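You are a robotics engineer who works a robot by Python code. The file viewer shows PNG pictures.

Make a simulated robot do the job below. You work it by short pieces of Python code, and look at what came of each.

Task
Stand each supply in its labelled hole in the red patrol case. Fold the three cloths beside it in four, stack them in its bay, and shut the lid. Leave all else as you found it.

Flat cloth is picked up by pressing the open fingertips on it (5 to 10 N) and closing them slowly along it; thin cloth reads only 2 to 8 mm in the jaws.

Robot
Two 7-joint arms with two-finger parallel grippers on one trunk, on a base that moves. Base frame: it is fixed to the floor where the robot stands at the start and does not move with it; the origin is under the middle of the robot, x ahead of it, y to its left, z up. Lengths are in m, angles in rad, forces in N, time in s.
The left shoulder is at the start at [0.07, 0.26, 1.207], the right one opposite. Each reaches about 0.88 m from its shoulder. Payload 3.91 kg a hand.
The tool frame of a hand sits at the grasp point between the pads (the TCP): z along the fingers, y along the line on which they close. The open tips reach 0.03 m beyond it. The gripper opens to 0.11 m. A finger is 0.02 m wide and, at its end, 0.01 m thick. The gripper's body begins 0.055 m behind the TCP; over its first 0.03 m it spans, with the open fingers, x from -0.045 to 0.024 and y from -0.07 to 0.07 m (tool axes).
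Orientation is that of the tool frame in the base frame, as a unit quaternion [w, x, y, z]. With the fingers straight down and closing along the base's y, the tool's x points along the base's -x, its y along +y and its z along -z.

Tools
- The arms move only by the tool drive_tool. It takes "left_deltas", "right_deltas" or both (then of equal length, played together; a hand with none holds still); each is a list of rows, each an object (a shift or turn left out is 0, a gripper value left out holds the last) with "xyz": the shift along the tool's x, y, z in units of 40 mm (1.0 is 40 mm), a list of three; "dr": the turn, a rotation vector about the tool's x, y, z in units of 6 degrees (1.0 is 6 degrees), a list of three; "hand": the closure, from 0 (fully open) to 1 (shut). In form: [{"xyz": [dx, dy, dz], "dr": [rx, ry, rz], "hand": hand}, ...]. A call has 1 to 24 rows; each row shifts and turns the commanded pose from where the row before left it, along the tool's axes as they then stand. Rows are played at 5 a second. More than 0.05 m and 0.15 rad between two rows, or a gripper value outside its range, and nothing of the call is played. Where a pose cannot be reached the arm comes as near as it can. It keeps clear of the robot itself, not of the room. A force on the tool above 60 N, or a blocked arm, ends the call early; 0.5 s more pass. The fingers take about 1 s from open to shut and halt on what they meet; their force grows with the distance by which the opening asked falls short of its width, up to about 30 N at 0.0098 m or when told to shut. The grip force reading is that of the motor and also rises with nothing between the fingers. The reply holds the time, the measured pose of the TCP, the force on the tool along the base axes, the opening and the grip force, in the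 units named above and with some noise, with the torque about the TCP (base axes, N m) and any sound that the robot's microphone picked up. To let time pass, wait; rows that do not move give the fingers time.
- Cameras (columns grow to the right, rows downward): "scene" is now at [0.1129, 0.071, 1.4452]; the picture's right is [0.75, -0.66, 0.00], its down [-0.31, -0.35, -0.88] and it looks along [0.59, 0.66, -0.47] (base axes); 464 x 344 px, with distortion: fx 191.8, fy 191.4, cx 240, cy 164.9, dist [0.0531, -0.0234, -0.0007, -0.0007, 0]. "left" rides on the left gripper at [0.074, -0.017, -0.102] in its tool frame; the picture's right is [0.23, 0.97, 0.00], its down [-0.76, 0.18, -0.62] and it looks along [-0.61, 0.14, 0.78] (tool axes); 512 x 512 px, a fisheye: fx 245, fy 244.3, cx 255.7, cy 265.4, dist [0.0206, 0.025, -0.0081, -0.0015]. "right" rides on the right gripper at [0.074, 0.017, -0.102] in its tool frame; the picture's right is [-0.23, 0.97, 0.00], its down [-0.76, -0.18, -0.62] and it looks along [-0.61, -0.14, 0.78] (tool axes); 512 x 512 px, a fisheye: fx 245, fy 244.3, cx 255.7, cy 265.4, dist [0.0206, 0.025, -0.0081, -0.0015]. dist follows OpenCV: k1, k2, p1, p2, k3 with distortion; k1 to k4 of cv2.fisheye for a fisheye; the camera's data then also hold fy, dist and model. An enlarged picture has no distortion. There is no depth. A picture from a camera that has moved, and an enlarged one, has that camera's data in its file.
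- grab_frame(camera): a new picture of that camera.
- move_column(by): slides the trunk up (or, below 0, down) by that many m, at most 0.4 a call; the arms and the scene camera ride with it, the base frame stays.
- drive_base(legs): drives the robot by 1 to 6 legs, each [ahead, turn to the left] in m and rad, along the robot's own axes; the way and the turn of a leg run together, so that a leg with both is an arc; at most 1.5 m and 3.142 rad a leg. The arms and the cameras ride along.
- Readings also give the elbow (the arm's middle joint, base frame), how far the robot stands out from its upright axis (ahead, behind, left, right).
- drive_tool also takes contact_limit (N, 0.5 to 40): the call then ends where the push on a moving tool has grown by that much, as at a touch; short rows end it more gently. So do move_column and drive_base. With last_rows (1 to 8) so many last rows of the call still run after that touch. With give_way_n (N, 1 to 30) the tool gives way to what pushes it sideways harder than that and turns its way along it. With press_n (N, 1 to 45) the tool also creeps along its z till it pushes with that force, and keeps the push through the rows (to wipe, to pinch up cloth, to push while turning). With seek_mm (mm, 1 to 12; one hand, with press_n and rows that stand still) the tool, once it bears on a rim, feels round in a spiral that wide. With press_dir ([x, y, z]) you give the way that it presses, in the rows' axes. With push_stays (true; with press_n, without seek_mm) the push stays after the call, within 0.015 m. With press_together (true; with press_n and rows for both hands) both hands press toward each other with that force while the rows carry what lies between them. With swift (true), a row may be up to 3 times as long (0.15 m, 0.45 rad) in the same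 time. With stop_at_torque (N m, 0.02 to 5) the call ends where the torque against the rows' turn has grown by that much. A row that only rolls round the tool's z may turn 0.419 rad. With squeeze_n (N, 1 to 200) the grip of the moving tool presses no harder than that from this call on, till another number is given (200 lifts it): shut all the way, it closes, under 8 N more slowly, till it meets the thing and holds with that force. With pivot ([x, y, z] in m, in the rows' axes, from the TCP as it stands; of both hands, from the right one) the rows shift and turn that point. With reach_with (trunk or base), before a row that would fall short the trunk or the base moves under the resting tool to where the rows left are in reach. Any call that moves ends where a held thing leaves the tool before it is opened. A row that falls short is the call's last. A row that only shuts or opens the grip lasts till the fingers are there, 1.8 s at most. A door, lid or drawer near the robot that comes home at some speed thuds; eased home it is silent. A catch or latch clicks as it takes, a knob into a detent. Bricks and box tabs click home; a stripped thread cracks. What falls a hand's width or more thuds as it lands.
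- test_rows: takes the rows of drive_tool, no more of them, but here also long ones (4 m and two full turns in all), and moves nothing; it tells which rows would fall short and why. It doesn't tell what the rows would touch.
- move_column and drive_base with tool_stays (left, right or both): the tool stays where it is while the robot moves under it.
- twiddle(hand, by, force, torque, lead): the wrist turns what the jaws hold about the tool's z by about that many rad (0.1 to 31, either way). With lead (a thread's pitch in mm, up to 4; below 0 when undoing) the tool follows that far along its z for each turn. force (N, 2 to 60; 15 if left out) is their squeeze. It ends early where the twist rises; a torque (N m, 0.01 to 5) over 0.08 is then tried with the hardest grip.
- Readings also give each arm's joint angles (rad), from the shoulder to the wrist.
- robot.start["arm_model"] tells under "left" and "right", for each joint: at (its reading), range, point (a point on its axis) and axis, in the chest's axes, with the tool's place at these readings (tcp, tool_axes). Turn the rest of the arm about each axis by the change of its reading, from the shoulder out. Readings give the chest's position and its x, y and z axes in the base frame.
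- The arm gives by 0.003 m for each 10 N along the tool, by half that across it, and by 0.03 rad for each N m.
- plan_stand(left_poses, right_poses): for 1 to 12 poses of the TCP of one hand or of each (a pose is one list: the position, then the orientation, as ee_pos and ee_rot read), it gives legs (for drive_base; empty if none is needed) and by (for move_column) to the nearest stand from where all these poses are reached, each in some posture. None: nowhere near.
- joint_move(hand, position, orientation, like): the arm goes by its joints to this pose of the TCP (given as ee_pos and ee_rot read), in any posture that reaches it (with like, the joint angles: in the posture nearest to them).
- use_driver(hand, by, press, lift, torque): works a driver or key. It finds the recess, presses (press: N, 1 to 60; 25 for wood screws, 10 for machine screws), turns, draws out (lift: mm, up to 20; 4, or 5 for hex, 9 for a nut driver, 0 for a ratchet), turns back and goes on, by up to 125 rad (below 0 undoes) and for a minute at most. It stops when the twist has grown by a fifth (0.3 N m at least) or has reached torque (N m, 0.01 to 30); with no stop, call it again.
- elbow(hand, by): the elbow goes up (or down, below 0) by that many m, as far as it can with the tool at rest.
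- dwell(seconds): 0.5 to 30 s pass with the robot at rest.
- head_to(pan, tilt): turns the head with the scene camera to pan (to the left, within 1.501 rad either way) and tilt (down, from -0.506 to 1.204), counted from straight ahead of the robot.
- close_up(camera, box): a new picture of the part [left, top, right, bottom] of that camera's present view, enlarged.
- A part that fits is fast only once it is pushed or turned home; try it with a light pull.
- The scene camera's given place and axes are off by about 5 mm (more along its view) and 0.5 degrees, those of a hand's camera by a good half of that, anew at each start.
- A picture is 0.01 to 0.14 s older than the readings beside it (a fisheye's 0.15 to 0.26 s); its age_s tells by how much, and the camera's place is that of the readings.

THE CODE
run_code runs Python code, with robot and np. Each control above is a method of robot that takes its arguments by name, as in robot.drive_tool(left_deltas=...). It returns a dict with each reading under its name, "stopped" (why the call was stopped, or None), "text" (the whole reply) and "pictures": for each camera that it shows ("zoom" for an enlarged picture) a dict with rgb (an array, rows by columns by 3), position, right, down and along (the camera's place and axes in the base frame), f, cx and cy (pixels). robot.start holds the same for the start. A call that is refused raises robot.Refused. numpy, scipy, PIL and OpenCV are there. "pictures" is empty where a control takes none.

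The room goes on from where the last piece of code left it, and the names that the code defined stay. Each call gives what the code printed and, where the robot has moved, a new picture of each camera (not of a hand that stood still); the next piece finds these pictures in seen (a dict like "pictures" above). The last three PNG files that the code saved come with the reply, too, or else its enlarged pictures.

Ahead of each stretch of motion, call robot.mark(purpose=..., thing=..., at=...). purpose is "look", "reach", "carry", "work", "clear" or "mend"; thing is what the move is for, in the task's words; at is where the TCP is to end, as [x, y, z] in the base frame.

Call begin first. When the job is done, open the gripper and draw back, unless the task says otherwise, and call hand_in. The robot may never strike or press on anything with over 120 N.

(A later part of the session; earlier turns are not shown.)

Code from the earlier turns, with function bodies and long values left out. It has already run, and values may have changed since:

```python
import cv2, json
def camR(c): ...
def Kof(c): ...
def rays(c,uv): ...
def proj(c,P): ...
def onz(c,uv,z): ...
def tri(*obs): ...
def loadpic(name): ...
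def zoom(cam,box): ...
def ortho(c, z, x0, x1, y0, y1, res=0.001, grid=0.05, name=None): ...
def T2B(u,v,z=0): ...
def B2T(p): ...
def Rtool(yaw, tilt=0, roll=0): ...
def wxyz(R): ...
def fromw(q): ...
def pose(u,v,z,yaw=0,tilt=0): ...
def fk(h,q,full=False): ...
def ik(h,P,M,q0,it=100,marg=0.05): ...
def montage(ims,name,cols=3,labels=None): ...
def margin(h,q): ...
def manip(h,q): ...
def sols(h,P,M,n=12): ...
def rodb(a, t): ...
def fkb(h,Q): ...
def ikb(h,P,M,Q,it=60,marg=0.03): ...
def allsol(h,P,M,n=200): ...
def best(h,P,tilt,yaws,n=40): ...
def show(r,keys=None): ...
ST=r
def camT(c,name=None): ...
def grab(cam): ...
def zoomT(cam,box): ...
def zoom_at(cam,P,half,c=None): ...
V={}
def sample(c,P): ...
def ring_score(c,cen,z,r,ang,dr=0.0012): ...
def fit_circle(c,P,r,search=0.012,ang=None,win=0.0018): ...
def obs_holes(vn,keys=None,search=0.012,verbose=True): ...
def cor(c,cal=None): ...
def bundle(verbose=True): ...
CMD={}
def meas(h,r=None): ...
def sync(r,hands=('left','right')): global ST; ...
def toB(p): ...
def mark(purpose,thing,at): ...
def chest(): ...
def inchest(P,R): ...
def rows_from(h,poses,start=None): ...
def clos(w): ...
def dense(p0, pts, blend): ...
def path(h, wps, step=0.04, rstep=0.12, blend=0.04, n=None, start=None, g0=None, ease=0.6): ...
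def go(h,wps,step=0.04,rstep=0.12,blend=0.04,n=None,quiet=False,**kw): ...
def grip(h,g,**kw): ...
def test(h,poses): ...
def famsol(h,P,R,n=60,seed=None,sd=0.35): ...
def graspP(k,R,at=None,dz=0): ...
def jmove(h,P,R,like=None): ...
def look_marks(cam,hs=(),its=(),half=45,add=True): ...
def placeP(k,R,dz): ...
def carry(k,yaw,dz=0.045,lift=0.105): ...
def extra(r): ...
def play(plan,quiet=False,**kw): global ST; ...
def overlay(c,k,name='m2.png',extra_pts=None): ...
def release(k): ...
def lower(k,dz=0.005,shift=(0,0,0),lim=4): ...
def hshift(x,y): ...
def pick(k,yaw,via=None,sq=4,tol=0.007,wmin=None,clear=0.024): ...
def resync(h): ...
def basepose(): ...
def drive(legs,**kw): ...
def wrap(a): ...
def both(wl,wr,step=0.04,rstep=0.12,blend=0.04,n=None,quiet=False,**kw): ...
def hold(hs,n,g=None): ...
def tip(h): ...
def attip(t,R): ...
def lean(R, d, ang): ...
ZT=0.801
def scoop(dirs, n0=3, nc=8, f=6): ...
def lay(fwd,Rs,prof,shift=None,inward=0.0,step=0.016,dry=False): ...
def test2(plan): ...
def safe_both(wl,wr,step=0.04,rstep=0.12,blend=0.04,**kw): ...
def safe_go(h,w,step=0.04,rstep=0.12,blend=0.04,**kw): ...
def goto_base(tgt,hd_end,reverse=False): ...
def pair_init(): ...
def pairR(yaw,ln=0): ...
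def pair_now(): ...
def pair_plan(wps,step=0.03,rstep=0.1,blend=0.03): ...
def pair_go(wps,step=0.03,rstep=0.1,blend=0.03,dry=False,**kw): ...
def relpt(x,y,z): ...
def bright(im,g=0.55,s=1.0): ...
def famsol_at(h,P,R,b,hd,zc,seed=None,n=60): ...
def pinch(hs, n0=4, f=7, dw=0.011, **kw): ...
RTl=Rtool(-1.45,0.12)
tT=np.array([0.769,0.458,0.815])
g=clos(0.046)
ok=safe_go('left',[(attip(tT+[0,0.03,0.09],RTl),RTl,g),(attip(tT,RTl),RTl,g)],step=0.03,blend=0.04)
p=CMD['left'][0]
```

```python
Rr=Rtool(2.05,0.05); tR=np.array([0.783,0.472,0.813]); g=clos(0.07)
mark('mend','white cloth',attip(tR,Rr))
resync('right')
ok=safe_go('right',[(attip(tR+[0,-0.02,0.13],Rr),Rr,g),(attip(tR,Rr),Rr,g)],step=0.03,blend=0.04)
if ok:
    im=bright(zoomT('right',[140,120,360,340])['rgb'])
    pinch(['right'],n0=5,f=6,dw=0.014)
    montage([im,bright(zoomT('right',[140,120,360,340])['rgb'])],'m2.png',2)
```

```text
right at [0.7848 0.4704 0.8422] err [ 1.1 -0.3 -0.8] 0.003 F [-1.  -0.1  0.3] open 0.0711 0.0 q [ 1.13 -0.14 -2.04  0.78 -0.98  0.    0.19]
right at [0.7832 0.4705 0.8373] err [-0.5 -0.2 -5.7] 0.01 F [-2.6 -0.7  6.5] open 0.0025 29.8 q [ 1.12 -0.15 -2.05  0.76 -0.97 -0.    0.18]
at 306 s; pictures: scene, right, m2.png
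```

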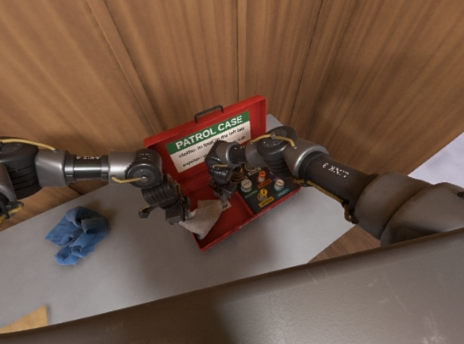

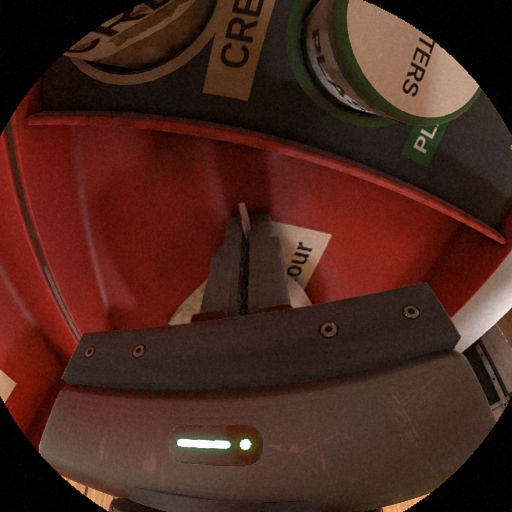

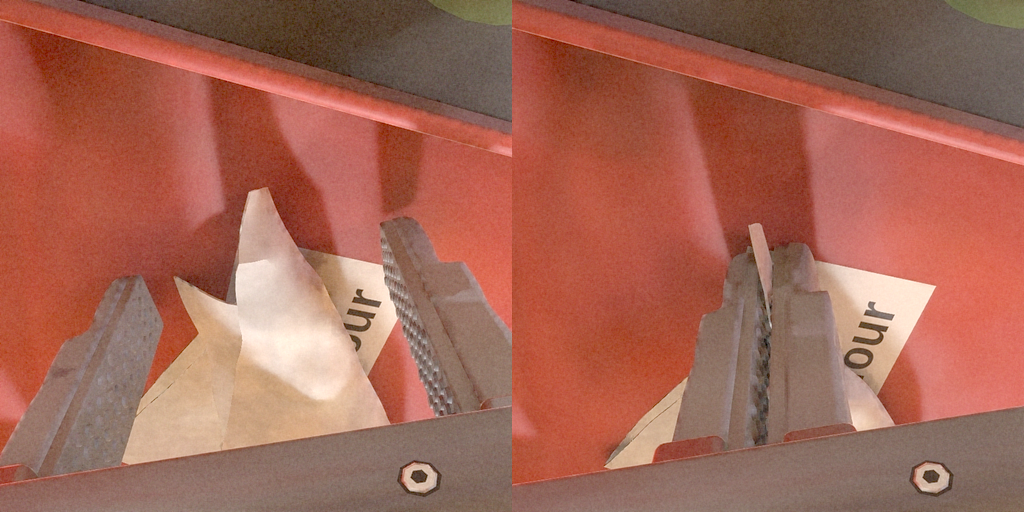

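```python
b,hd=basepose(); resync('left'); CMD['right']=(meas('right')[0]-[0,0,0.002],Rr)
Rl=Rtool(hd-1.57,0.05); Rr2=Rtool(hd+1.57,0.05)
mark('mend','white cloth',relpt(0.46,-0.11,1.11))
safe_both([(CMD['left'][0]+[0,0,0.07],None),(relpt(0.46,0.115,1.11),Rl)],[(CMD['right'][0]+[0,0,0.12],None),(relpt(0.46,-0.11,1.11),Rr2)],step=0.025,blend=0.05)
z=zoom_at('scene',relpt(0.46,0,0.98),70)
```

```text
left at [0.779  0.6146 1.1105] err [-0.3 -0.1  0.5] 0.003 F [-0.7 -1.1 -0.6] open 0.0027 29.8 q [ 1.69  0.32 -1.88  1.96 -1.23  0.    1.62]
right at [0.7019 0.4038 1.1105] err [-0.2  0.4  0.5] 0.006 F [-0.5  1.4  0. ] open 0.0025 30.0 q [ 1.7   0.31 -1.89  1.95 -1.21  0.    1.62]
at 309 s; pictures: scene, right, left, 429_zoom.png
```

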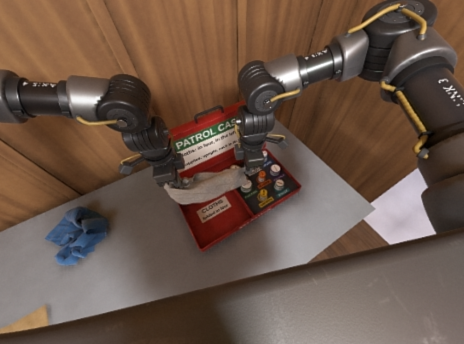

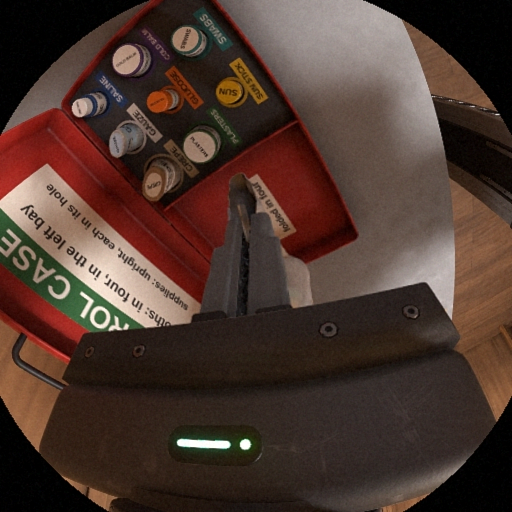

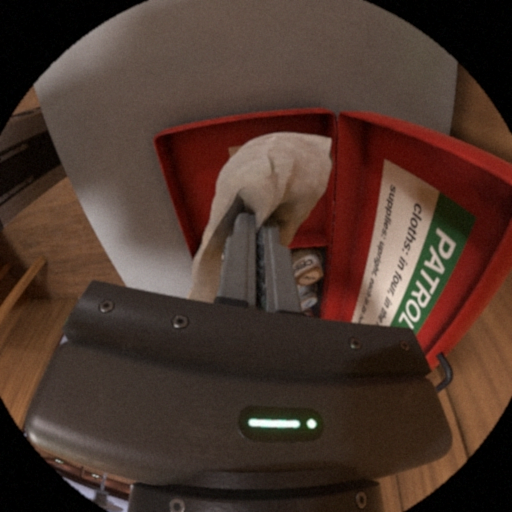

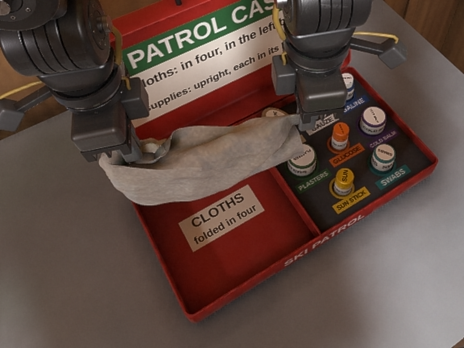

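```python
drive([[-0.10,0.72]])
r=robot.dwell(seconds=0.5); sync(r)
print(CMD['left'][0],CMD['right'][0],basepose())
for yl in (0.0,0.3,0.5):
  for u,z in ((0.76,0.99),(0.56,0.84)):
    R=Rtool(yl,0.1); print(yl,u,famsol_at('left',[u,1.03,z],R,basepose()[0],basepose()[1],1.408))
```

```text
base (array([0.2114, 0.6649]), np.float64(0.3626850607271588)) None []
[0.6    0.9344 1.1102] [0.6798 0.7249 1.1104] (array([0.212 , 0.6645]), np.float64(0.3625436951752617))
0.0 0.76 (np.float64(0.4), array([ 1.5 ,  0.12, -2.15,  1.01, -0.94,  0.18,  2.2 ]))
0.0 0.56 (np.float64(0.59), array([ 1.06,  0.51, -1.89,  1.52, -0.88, -0.46,  2.12]))
0.3 0.76 (np.float64(0.39), array([ 1.49,  0.11, -2.13,  1.  , -0.98,  0.15,  2.49]))
0.3 0.56 (np.float64(0.55), array([ 1.05,  0.5 , -1.86,  1.51, -0.92, -0.5 ,  2.43]))
0.5 0.76 (np.float64(0.37), array([ 1.45,  0.12, -2.01,  0.95, -1.08,  0.07,  2.61]))
0.5 0.56 (np.float64(0.43), array([ 0.95,  0.51, -1.67,  1.49, -1.03, -0.58,  2.56]))
at 313 s; pictures: scene, right, left
```

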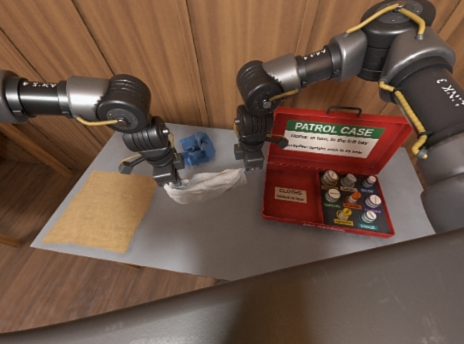

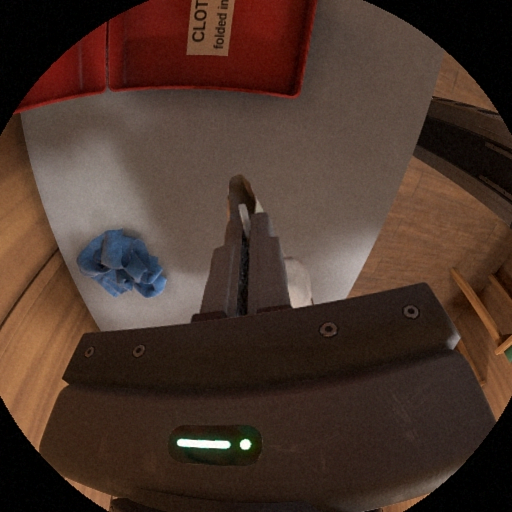

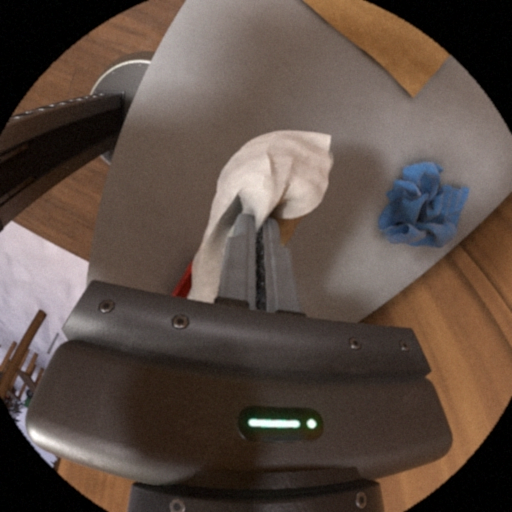

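```python
Rl=Rtool(0.5,0.08); Rr=Rtool(1.57,0.0)
mark('mend','white cloth',[0.76,0.79,1.03])
safe_both([(np.array([0.68,1.0,1.08]),Rtool(-0.45,0.06)),(np.array([0.76,1.035,1.03]),Rl)],[(np.array([0.72,0.775,1.08]),None),(np.array([0.76,0.79,1.03]),Rr)],step=0.025,rstep=0.14,blend=0.05)
z=zoom_at('scene',[0.76,0.92,0.92],55)
```

```text
left at [0.7595 1.0346 1.0306] err [-0.5 -0.4  0.6] 0.004 F [-0.4 -0.2 -1. ] open 0.0027 29.7 q [ 1.44  0.16 -1.8   0.95 -1.24 -0.03  2.52]
right at [0.7597 0.7895 1.0299] err [-0.3 -0.5 -0.1] 0.005 F [-0.7 -0.5 -0.1] open 0.0025 30.0 q [ 1.52  0.1  -1.95  1.31 -1.18  0.04  1.59]
at 316 s; pictures: scene, right, left, 437_zoom.png
```

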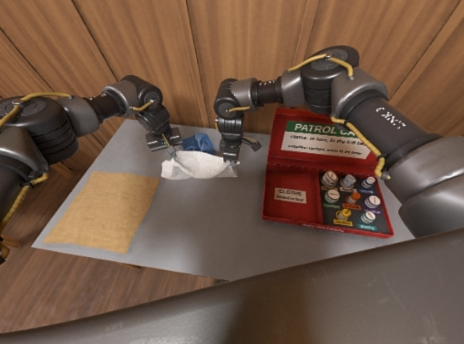

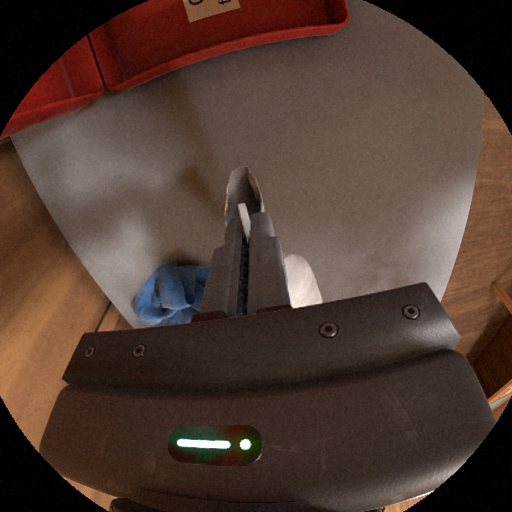

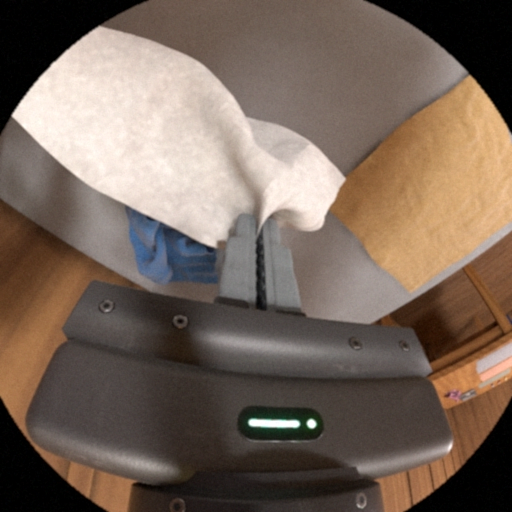

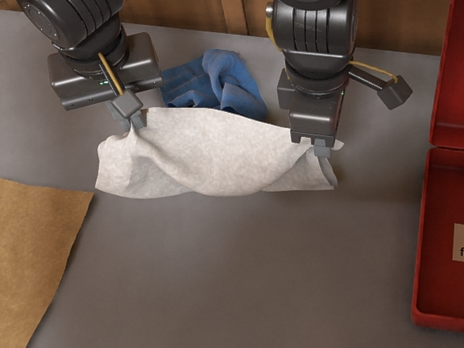

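```python
fw0=np.array([1.,0,0])
ok=lay(fw0,{'left':Rl,'right':Rr},((-0.04,0.945,0.05),(-0.13,0.87,0.2),(-0.215,0.813,0.3)),inward=-0.006,step=0.018)
if ok:
    play(hold(['left','right'],1,clos(0.025)),quiet=True)
    W={}
    for h,R0 in (('left',Rl),('right',Rr)):
        p,R=CMD[h]; W[h]=[(p+[-0.008,0,0.045],lean(R0,fw0,0.15),None)]
    W['left']+=[(np.array([0.58,1.15,0.96]),Rtool(-1.0,0),clos(0.042))]
    W['right']+=[(np.array([0.60,0.71,0.96]),Rtool(1.57,0),clos(0.042))]
    safe_both(W['left'],W['right'],step=0.03,blend=0.03)
    V['a']=zoom_at('scene',[0.62,0.92,0.81],50); V['c']=zoom_at('right',[0.6,0.85,0.81],120); V['b']=zoom_at('left',[0.6,1.0,0.81],120)
    montage([ortho(cor(V['a']),ZT+0.006,0.46,0.76,0.72,1.14,res=0.0005)],'m1.png',1); montage([bright(V[k]['rgb']) for k in 'bc'],'m2.png',2)
```

```text
every row is in reach
left at [0.537  1.041  0.8415] err [0.7 0.  0.6] 0.006 F [-0.  -1.9  0.2] open 0.0027 30.1 q [ 0.99  0.67 -1.96  1.73 -0.46 -0.76  2.4 ]
right at [0.5355 0.7842 0.8421] err [-0.6  0.2  0.4] 0.006 F [-0.5  0.8  0.6] open 0.0025 29.7 q [ 1.06 -0.22 -2.2   1.48 -1.22 -0.7   2.19]
left at [0.5802 1.1503 0.9607] err [0.2 0.3 0.7] 0.003 F [-0.  -0.5 -0.7] open 0.0424 0.0 q [ 1.48  0.64 -2.12  1.55 -0.96 -0.07  1.12]
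right at [0.5994 0.71   0.9604] err [-0.6  0.   0.4] 0.006 F [-0.8 -0.3  0.1] open 0.0414 0.1 q [ 1.33  0.2  -1.97  1.92 -1.23 -0.37  2.06]
at 325 s; pictures: scene, right, left, m1.png, m2.png
```

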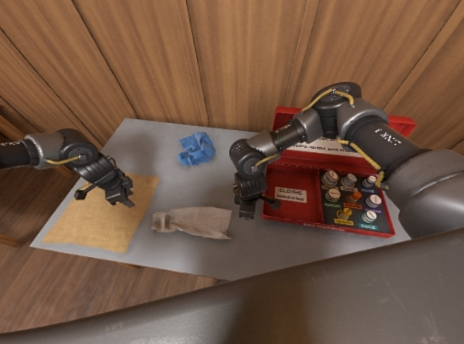

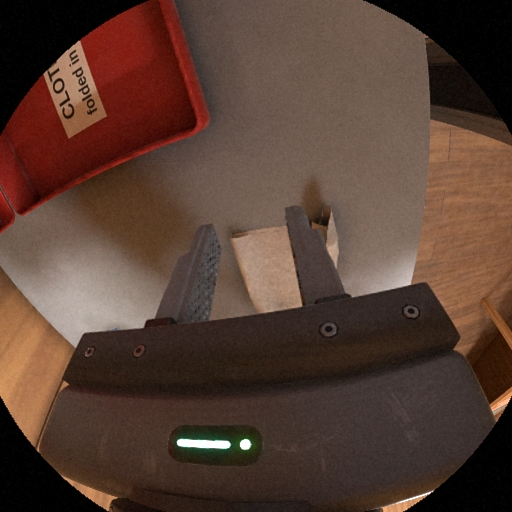

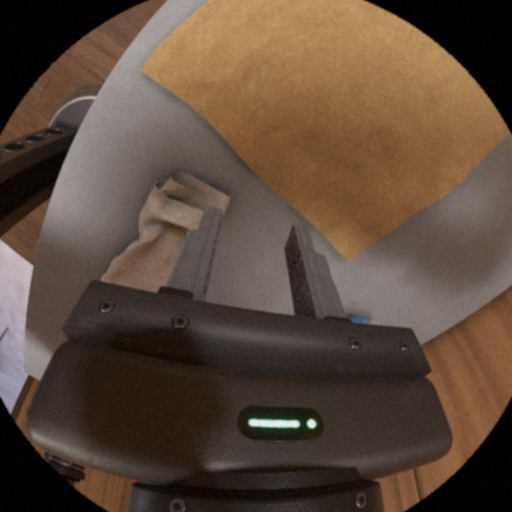

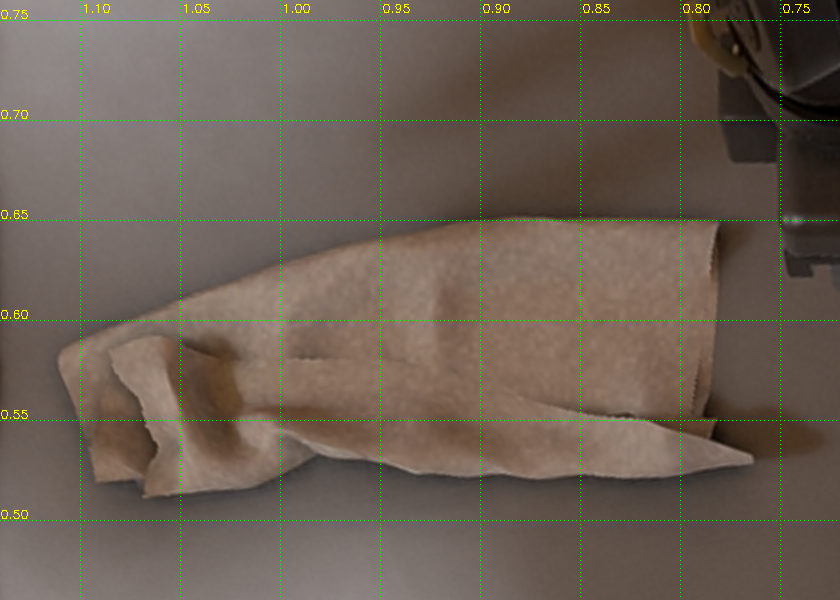

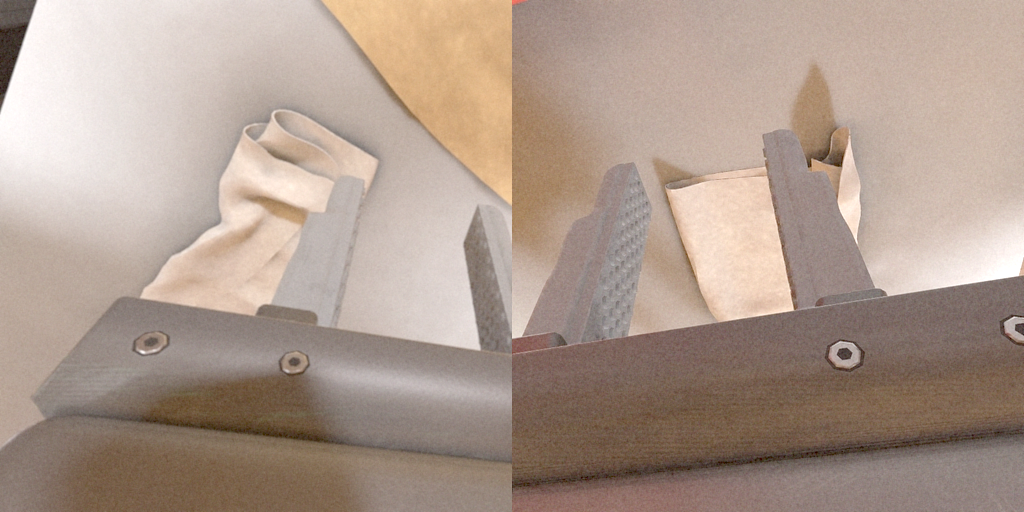

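```python
Z={}
Z['sl']=zoom_at('scene',[0.55,1.05,0.815],17); Z['ll']=zoom_at('left',[0.55,1.06,0.815],48); Z['sr']=zoom_at('scene',[0.55,0.80,0.815],17); Z['rr']=zoom_at('right',[0.54,0.79,0.815],42)
montage([cv2.resize(bright(Z[k]['rgb']),None,fx=1.4,fy=1.4,interpolation=cv2.INTER_CUBIC) for k in ('sl','ll','sr','rr')],'m1.png',2)
```

```text
at 325 s; pictures: m1.png
```

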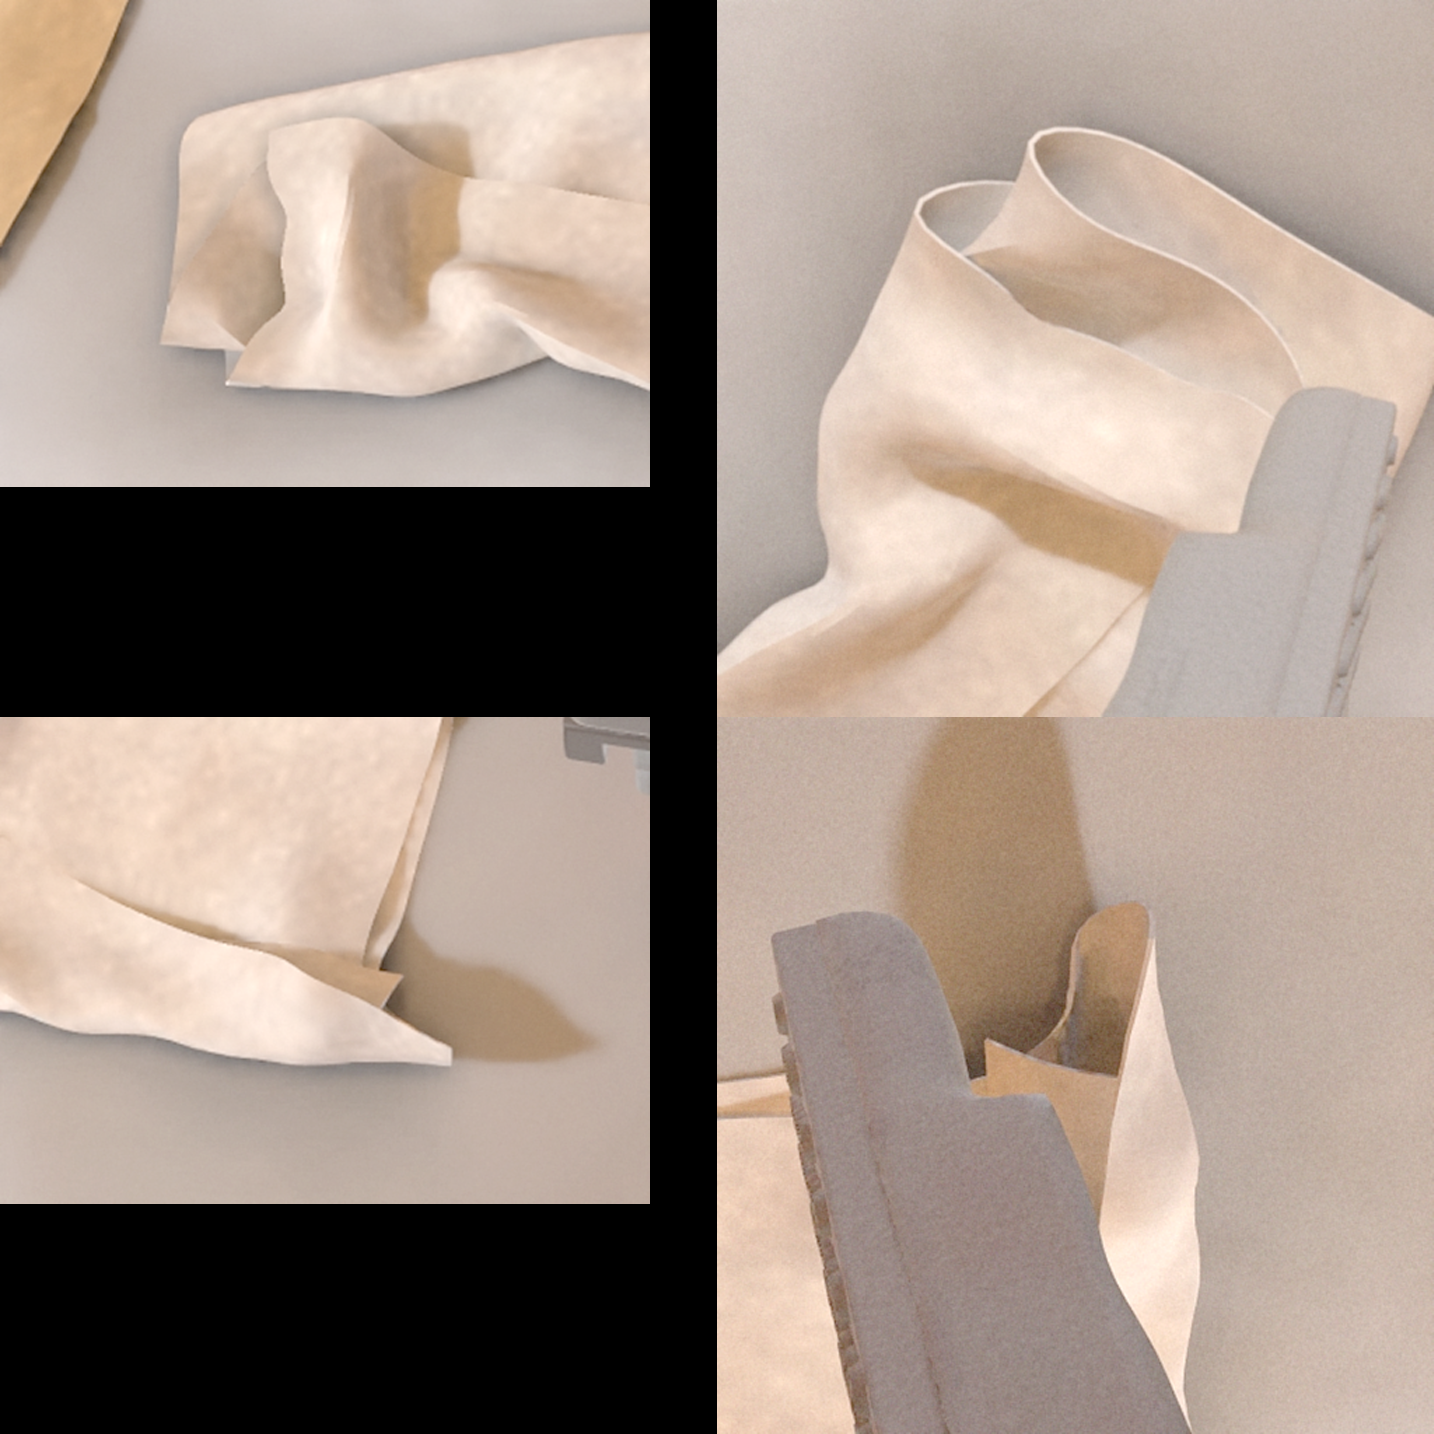

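```python
nl=np.array([np.cos(0.36),np.sin(0.36),0]); nr=np.array([1.,0,0]); g=clos(0.04)
RL=Rtool(0.36-np.pi/2,0); RR=Rtool(np.pi/2,0)
PL=np.array([0.593,1.090,0.834])-nl*0.004; PR=np.array([0.649,0.806,0.834])-nr*0.004
mark('mend','white cloth',PR)
safe_both([(PL+[0,0,0.06],RL,g),(PL+[0,0,0.003],RL,g)],[(PR+[0,0,0.06],RR,g),(PR+[0,0,0.003],RR,g)],step=0.025,blend=0.03)
montage([bright(zoomT('left',[150,110,370,330])['rgb']),bright(zoomT('right',[140,110,360,330])['rgb']),bright(zoom_at('scene',[0.58,1.08,0.82],22)['rgb'])],'m1.png',3)
```

```text
left at [0.5897 1.0889 0.8368] err [ 0.4  0.3 -0.2] 0.006 F [ 0.  -0.4 -0.5] open 0.0393 0.1 q [ 1.21  0.42 -2.13  1.26 -0.81 -0.12  0.89]
right at [0.6447 0.806  0.8375] err [-0.3 -0.   0.5] 0.003 F [-0.8 -0.5  0.3] open 0.0414 0.1 q [ 1.13 -0.06 -2.06  1.13 -0.98 -0.22  1.6 ]
at 327 s; pictures: scene, right, left, m1.png
```

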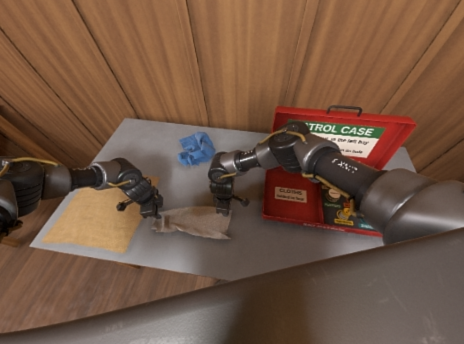

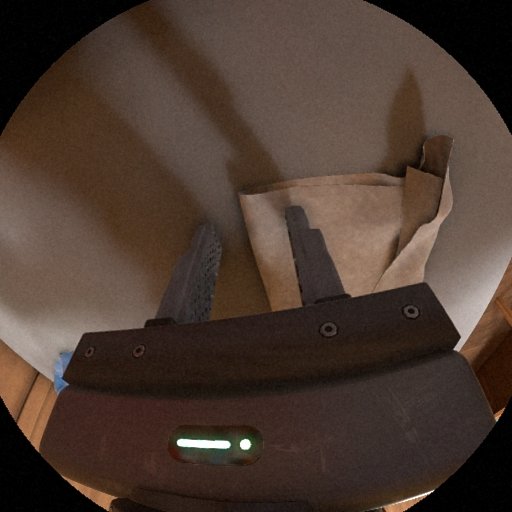

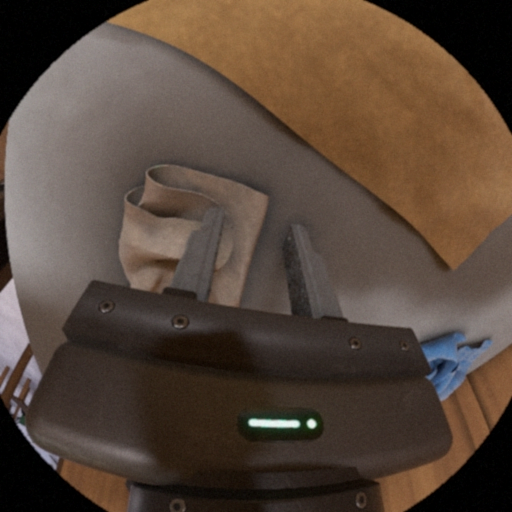

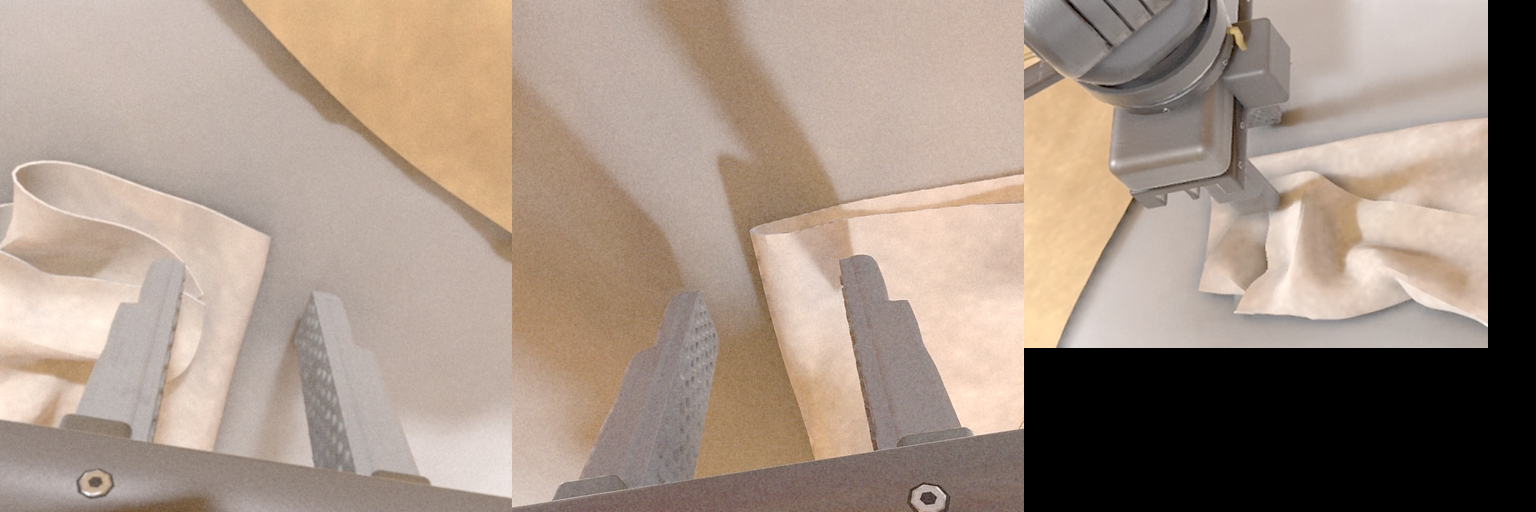

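```python
def scoop(dirs,n0=4,nc=5,f=6):
    plan={}
    for h,d in dirs.items():
        w=ST[h+'_opening']; p,R=CMD[h]; ps=[(p,R,clos(w))]*n0
        for wi in np.linspace(w,0.015,nc+1)[1:]: ps.append((p+np.asarray(d)*(w-wi)/2,R,clos(wi)))
        ps.append((p+np.asarray(d)*(w-0.004)/2,R,1.0)); ps+=[ps[-1]]*2; plan[h]=ps
    return play(plan,press_n=f,squeeze_n=200)
ll=np.array([-nl[1],nl[0],0])
both([(PL+nl*0.0035+ll*0.003,RL)],[(PR,RR)],step=0.004,quiet=True)
scoop({'left':-nl,'right':-nr})
im=[bright(zoomT('left',[150,110,370,330])['rgb']),bright(zoomT('right',[140,110,360,330])['rgb'])]
montage(im,'m1.png',2)
if ST['left_opening']>0.001 and ST['right_opening']>0.001:
    for h,R in (('left',RL),('right',RR)): CMD[h]=(meas(h)[0]-[0,0,0.002],R)
    pl,pr=CMD['left'][0],CMD['right'][0]; dist=np.linalg.norm(pl-pr); print(dist)
    RL2=Rtool(-np.pi/2,0.05); vm=0.925
    safe_both([(pl+[0.01,-0.002,0.05],RL),(np.array([0.745,vm+dist/2,1.02]),RL2)],[(pr+[0.005,-0.002,0.05],RR),(np.array([0.745,vm-dist/2,1.02]),RR)],step=0.02,blend=0.03)
    montage([bright(zoomT('left',[170,90,350,270])['rgb']),bright(zoomT('right',[160,90,340,270])['rgb']),bright(zoom_at('scene',[0.745,0.925,0.92],55)['rgb'])],'m2.png',3)
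```

```text
left at [0.5767 1.0862 0.8328] err [ 1.7 -0.2 -1.2] 0.005 F [1.4 0.2 6.5] open 0.0068 3.4 q [ 1.2   0.45 -2.13  1.31 -0.79 -0.16  0.89]
right at [0.6261 0.8066 0.832 ] err [-0.2  0.6 -2. ] 0.005 F [-0.1  0.2  4.8] open 0.0072 3.6 q [ 1.11 -0.07 -2.05  1.15 -0.99 -0.26  1.63]
0.2839476712353877
left at [0.7435 1.0668 1.0201] err [-1.5 -0.2  0.1] 0.005 F [-0.4 -0.1 -0.8] open 0.0017 28.4 q [ 1.54  0.18 -2.14  0.96 -1.05  0.33  0.52]
right at [0.7451 0.782  1.0193] err [ 0.1 -1.  -0.7] 0.003 F [-0.8 -0.5 -0.1] open 0.0019 27.5 q [ 1.48  0.13 -1.89  1.38 -1.23 -0.03  1.62]
at 335 s; pictures: scene, right, left, m1.png, m2.png
```

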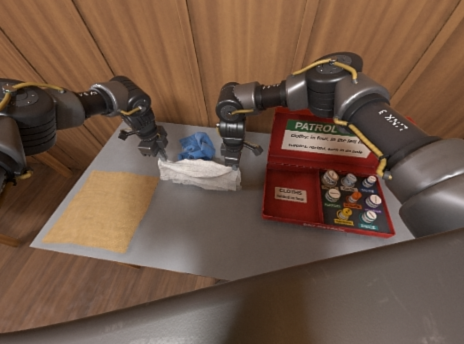

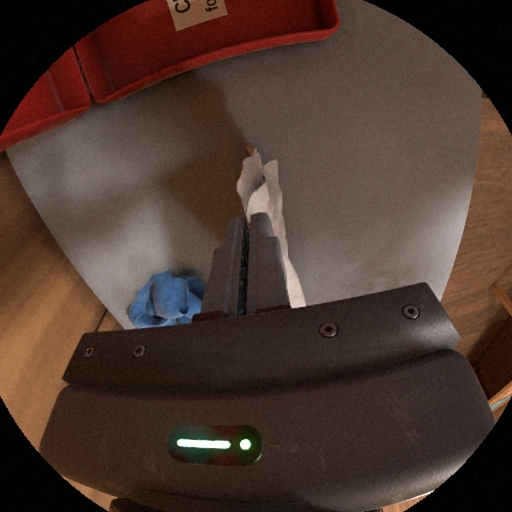

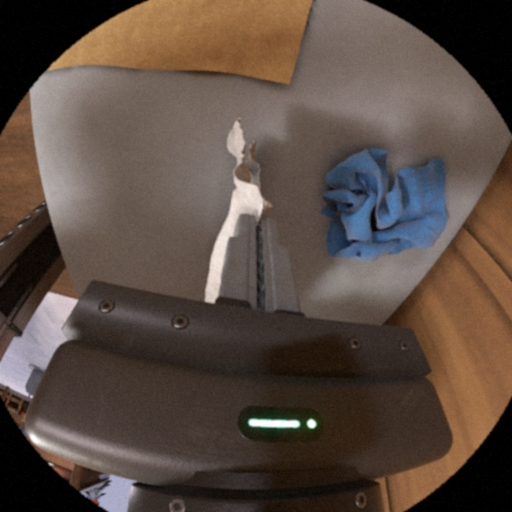

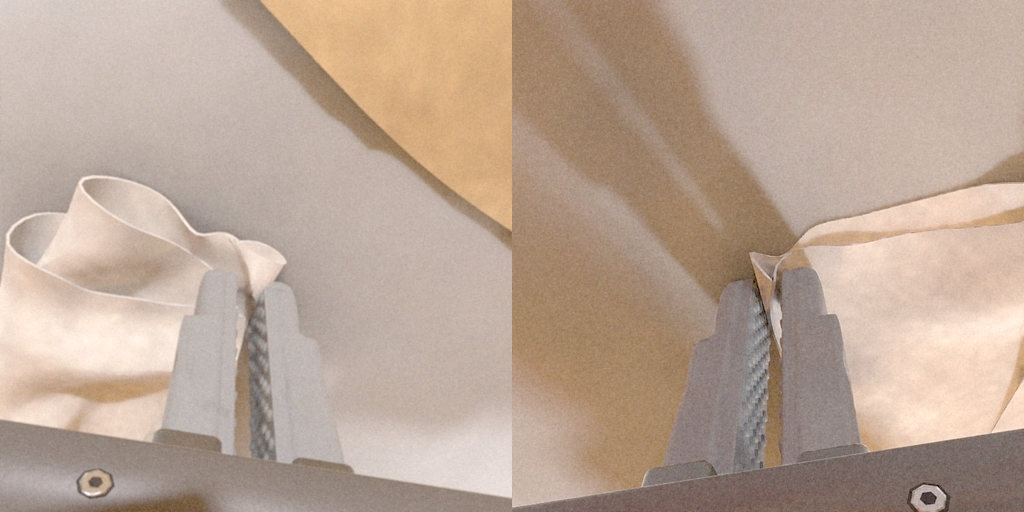

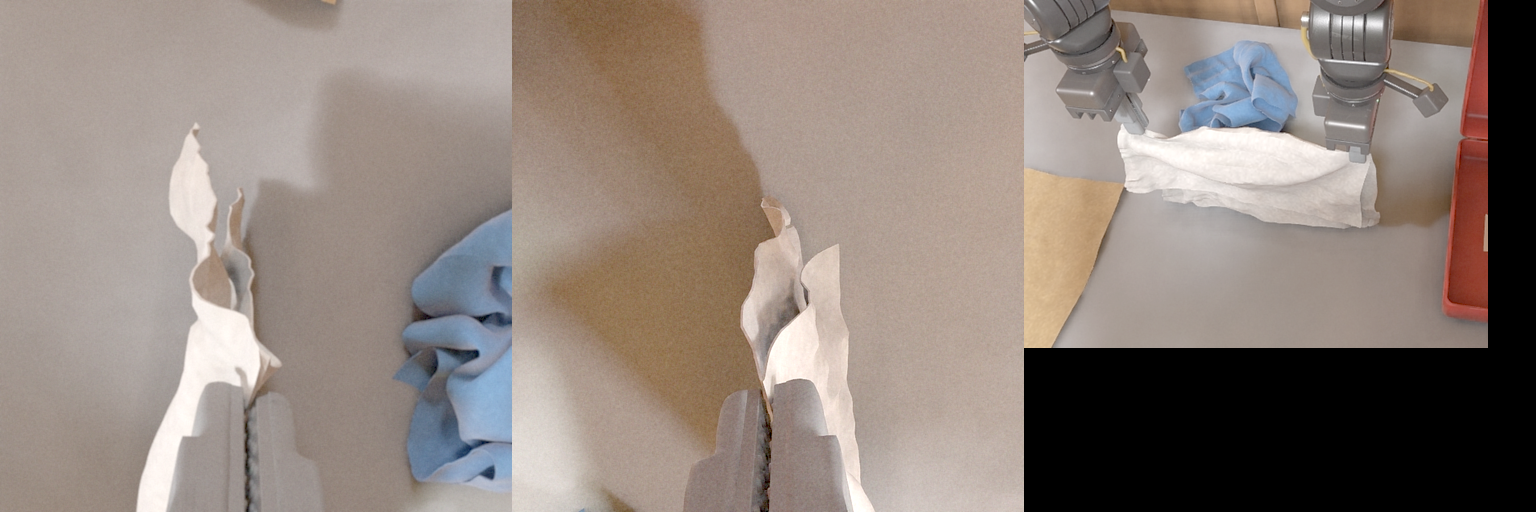

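```python
def release_up(Rs,fwd,wl,wr,w=0.018,half=0.2):
    play(hold(['left','right'],1,clos(w)),quiet=True)
    W={}
    for h in ('left','right'):
        p,R=CMD[h]; W[h]=[(p-fwd*0.01+[0,0,0.04],lean(Rs[h],fwd,half),None)]
    return safe_both(W['left']+wl,W['right']+wr,step=0.03,blend=0.03)
resync('left'); resync('right')
mark('work','white cloth',[0.54,0.78,0.84])
Rs={'left':RL2,'right':RR}
ok=lay(fw0,Rs,((-0.045,0.945,0.1),(-0.13,0.865,0.28),(-0.205,0.811,0.36)),inward=-0.002)
if ok:
    mark('clear','white cloth',[0.6,0.71,0.96])
    release_up(Rs,fw0,[(np.array([0.58,1.15,0.96]),Rtool(-1.2,0),clos(0.045))],[(np.array([0.60,0.71,0.96]),Rtool(1.57,0),clos(0.045))])
    V['a']=zoom_at('scene',[0.62,0.92,0.81],50); V['c']=zoom_at('right',[0.62,0.82,0.81],100); V['b']=zoom_at('left',[0.62,1.03,0.81],100)
    montage([ortho(cor(V['a']),ZT+0.004,0.46,0.76,0.72,1.14,res=0.0005)],'m1.png',1); montage([bright(V[k]['rgb']) for k in 'bc'],'m2.png',2)
```

```text
every row is in reach
left at [0.5278 1.0692 0.8385] err [-0.1  0.4 -0.5] 0.005 F [ 0.4 -0.4  0.4] open 0.0017 28.5 q [ 1.09  0.72 -2.15  1.7  -0.29 -0.56  0.31]
right at [0.5297 0.7806 0.8393] err [0.2 0.6 0.2] 0.002 F [-0.6 -1.1  1.3] open 0.0019 28.3 q [ 1.02 -0.24 -2.2   1.46 -1.29 -0.78  2.26]
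left at [0.5795 1.1505 0.9596] err [-0.5  0.5 -0.4] 0.003 F [ 0.1  0.1 -0.6] open 0.0454 0.0 q [ 1.44  0.65 -2.05  1.54 -1.01 -0.09  0.9 ]
right at [0.5999 0.7103 0.9602] err [-0.1  0.3  0.2] 0.003 F [-1.  -0.2  0.2] open 0.046 0.1 q [ 1.35  0.2  -1.99  1.92 -1.2  -0.36  2.06]
at 342 s; pictures: scene, right, left, m1.png, m2.png
```

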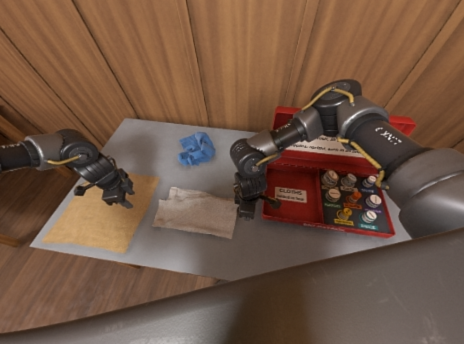

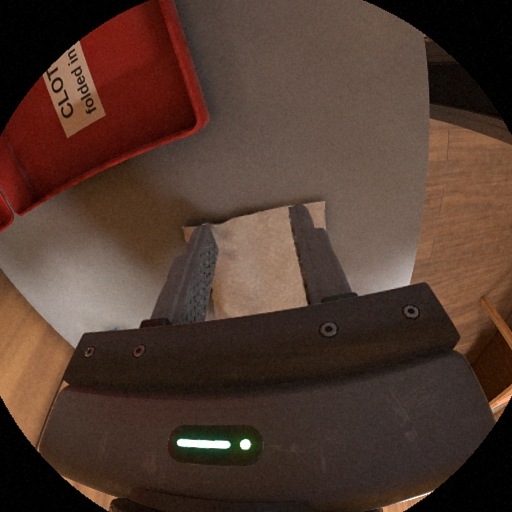

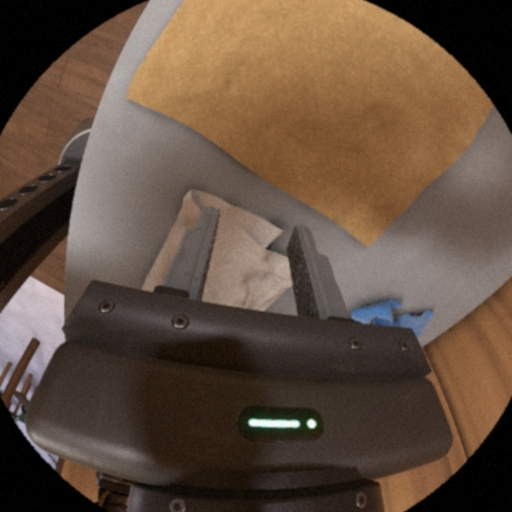

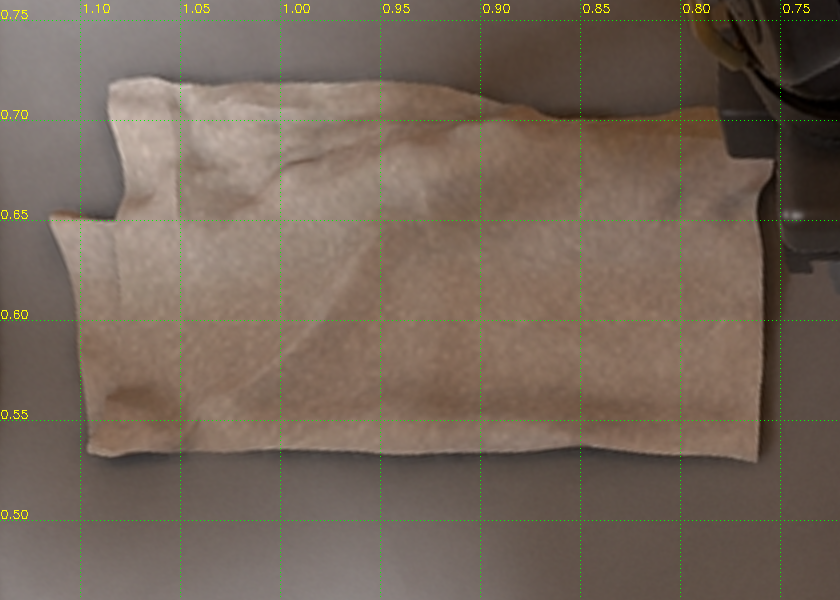

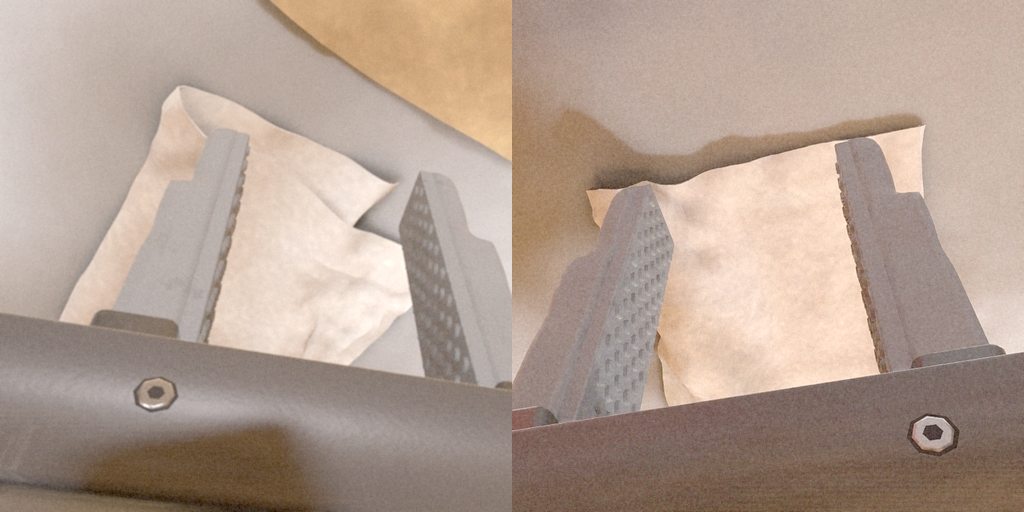

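```python
RL=Rtool(-np.pi/2,0); RR=Rtool(np.pi/2,0); g=clos(0.045)
PL=np.array([0.686,1.055,0.834]); PR=np.array([0.671,0.803,0.835])
mark('mend','white cloth',PR)
resync('left'); resync('right')
ok=safe_both([(PL+[0,0,0.06],RL,g),(PL+[0,0,0.002],RL,g)],[(PR+[0,0,0.06],RR,g),(PR+[0,0,0.002],RR,g)],step=0.025,blend=0.03)
montage([bright(zoomT('left',[140,100,380,340])['rgb']),bright(zoomT('right',[130,100,370,340])['rgb'])],'m1.png',2)
```

```text
left at [0.6867 1.0547 0.8358] err [ 0.7 -0.3 -0.2] 0.003 F [-0.  -0.5 -0.5] open 0.0454 0.1 q [ 1.18  0.11 -2.15  0.74 -0.86  0.14  0.44]
right at [0.6713 0.8033 0.8373] err [0.3 0.3 0.3] 0.003 F [-1.  -0.4  0.2] open 0.046 0.0 q [ 1.14 -0.06 -2.07  1.05 -0.96 -0.15  1.54]
at 344 s; pictures: scene, right, left, m1.png
```

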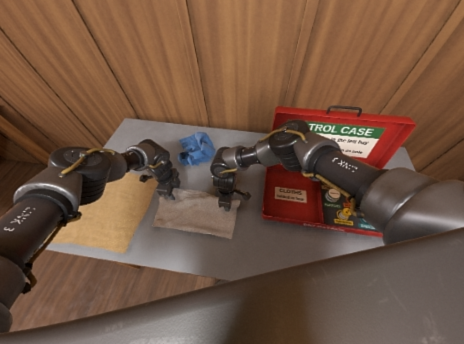

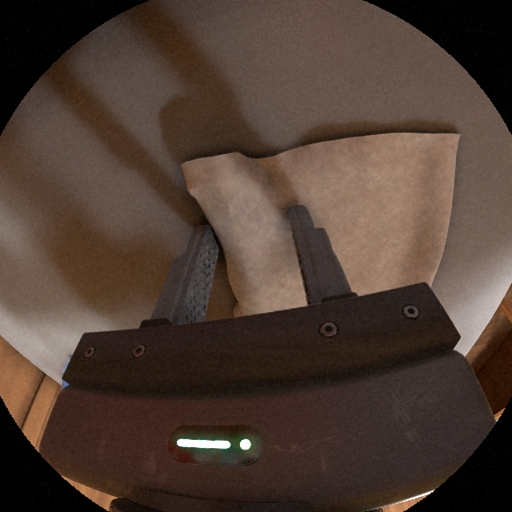

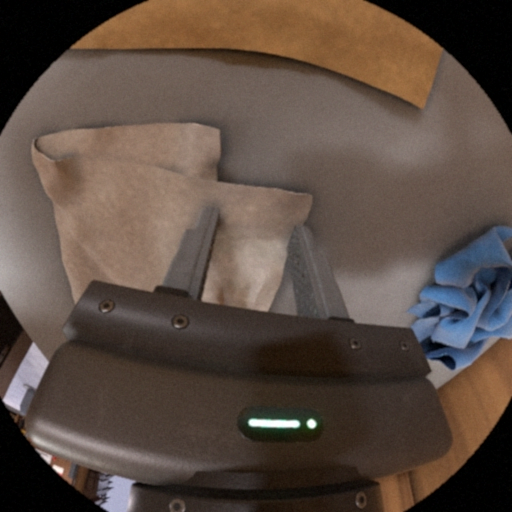

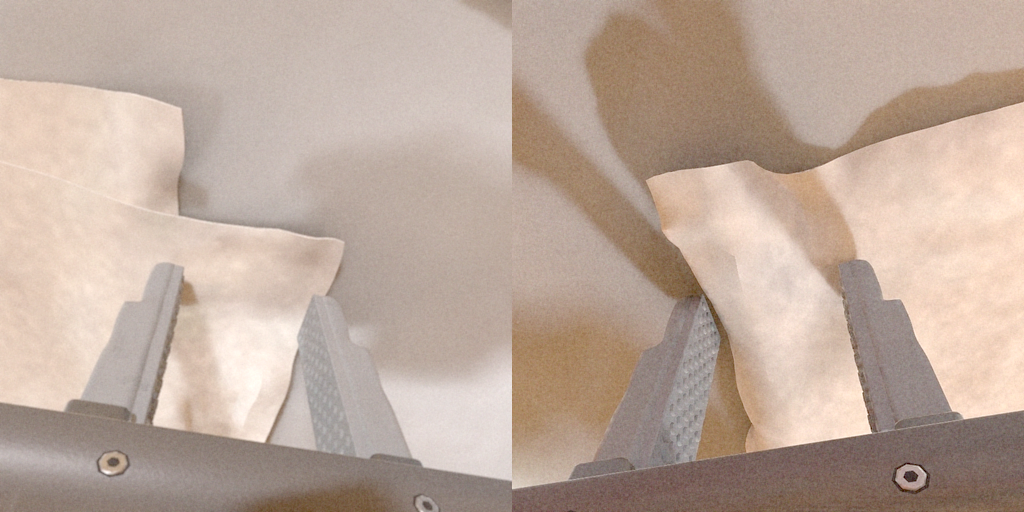

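```python
zl_=zoomT('left',[10,90,330,260]); zr_=zoomT('right',[160,100,480,260])
montage([bright(V['a']['rgb']),bright(zl_['rgb']),bright(zr_['rgb'])],'m1.png',3)
cl=grab('left'); cr=grab('right')
for n,uv in (('T',(312,195)),('crease L',(33,146)),('bottom end',(220,130))): print(n,[onz(cor(cl),uv,z) for z in (0.803,0.812)])
for n,uv in (('T2',(183,163)),('crease R',(458,134))): print(n,[onz(cor(cr),uv,z) for z in (0.803,0.812)])
print(tri((cor(cl),(312,195)),(cor(V['a']),proj(cor(V['a']),[0.716,1.085,0.805])[0])))
print(tri((cor(cr),(458,134)),(cor(V['a']),proj(cor(V['a']),[0.5295,0.7615,0.805])[0])))
print(tri((cor(cl),(33,146)),(cor(V['a']),proj(cor(V['a']),[0.534,1.096,0.805])[0])))
```

```text
T [array([0.7148, 1.0816, 0.803 ]), array([0.7118, 1.0846, 0.812 ])]
crease L [array([0.5233, 1.0875, 0.803 ]), array([0.5328, 1.0901, 0.812 ])]
bottom end [array([0.6542, 1.107 , 0.803 ]), array([0.6551, 1.1083, 0.812 ])]
T2 [array([0.7006, 0.7556, 0.803 ]), array([0.6974, 0.7541, 0.812 ])]
crease R [array([0.5303, 0.7635, 0.803 ]), array([0.5385, 0.7614, 0.812 ])]
(array([0.7136, 1.0833, 0.8085]), [0.0006, 0.0006])
(array([0.5302, 0.7626, 0.8028]), [0.0009, 0.0009])
(array([0.5326, 1.0911, 0.8127]), [0.0011, 0.0011])
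at 344 s; pictures: m1.png
```

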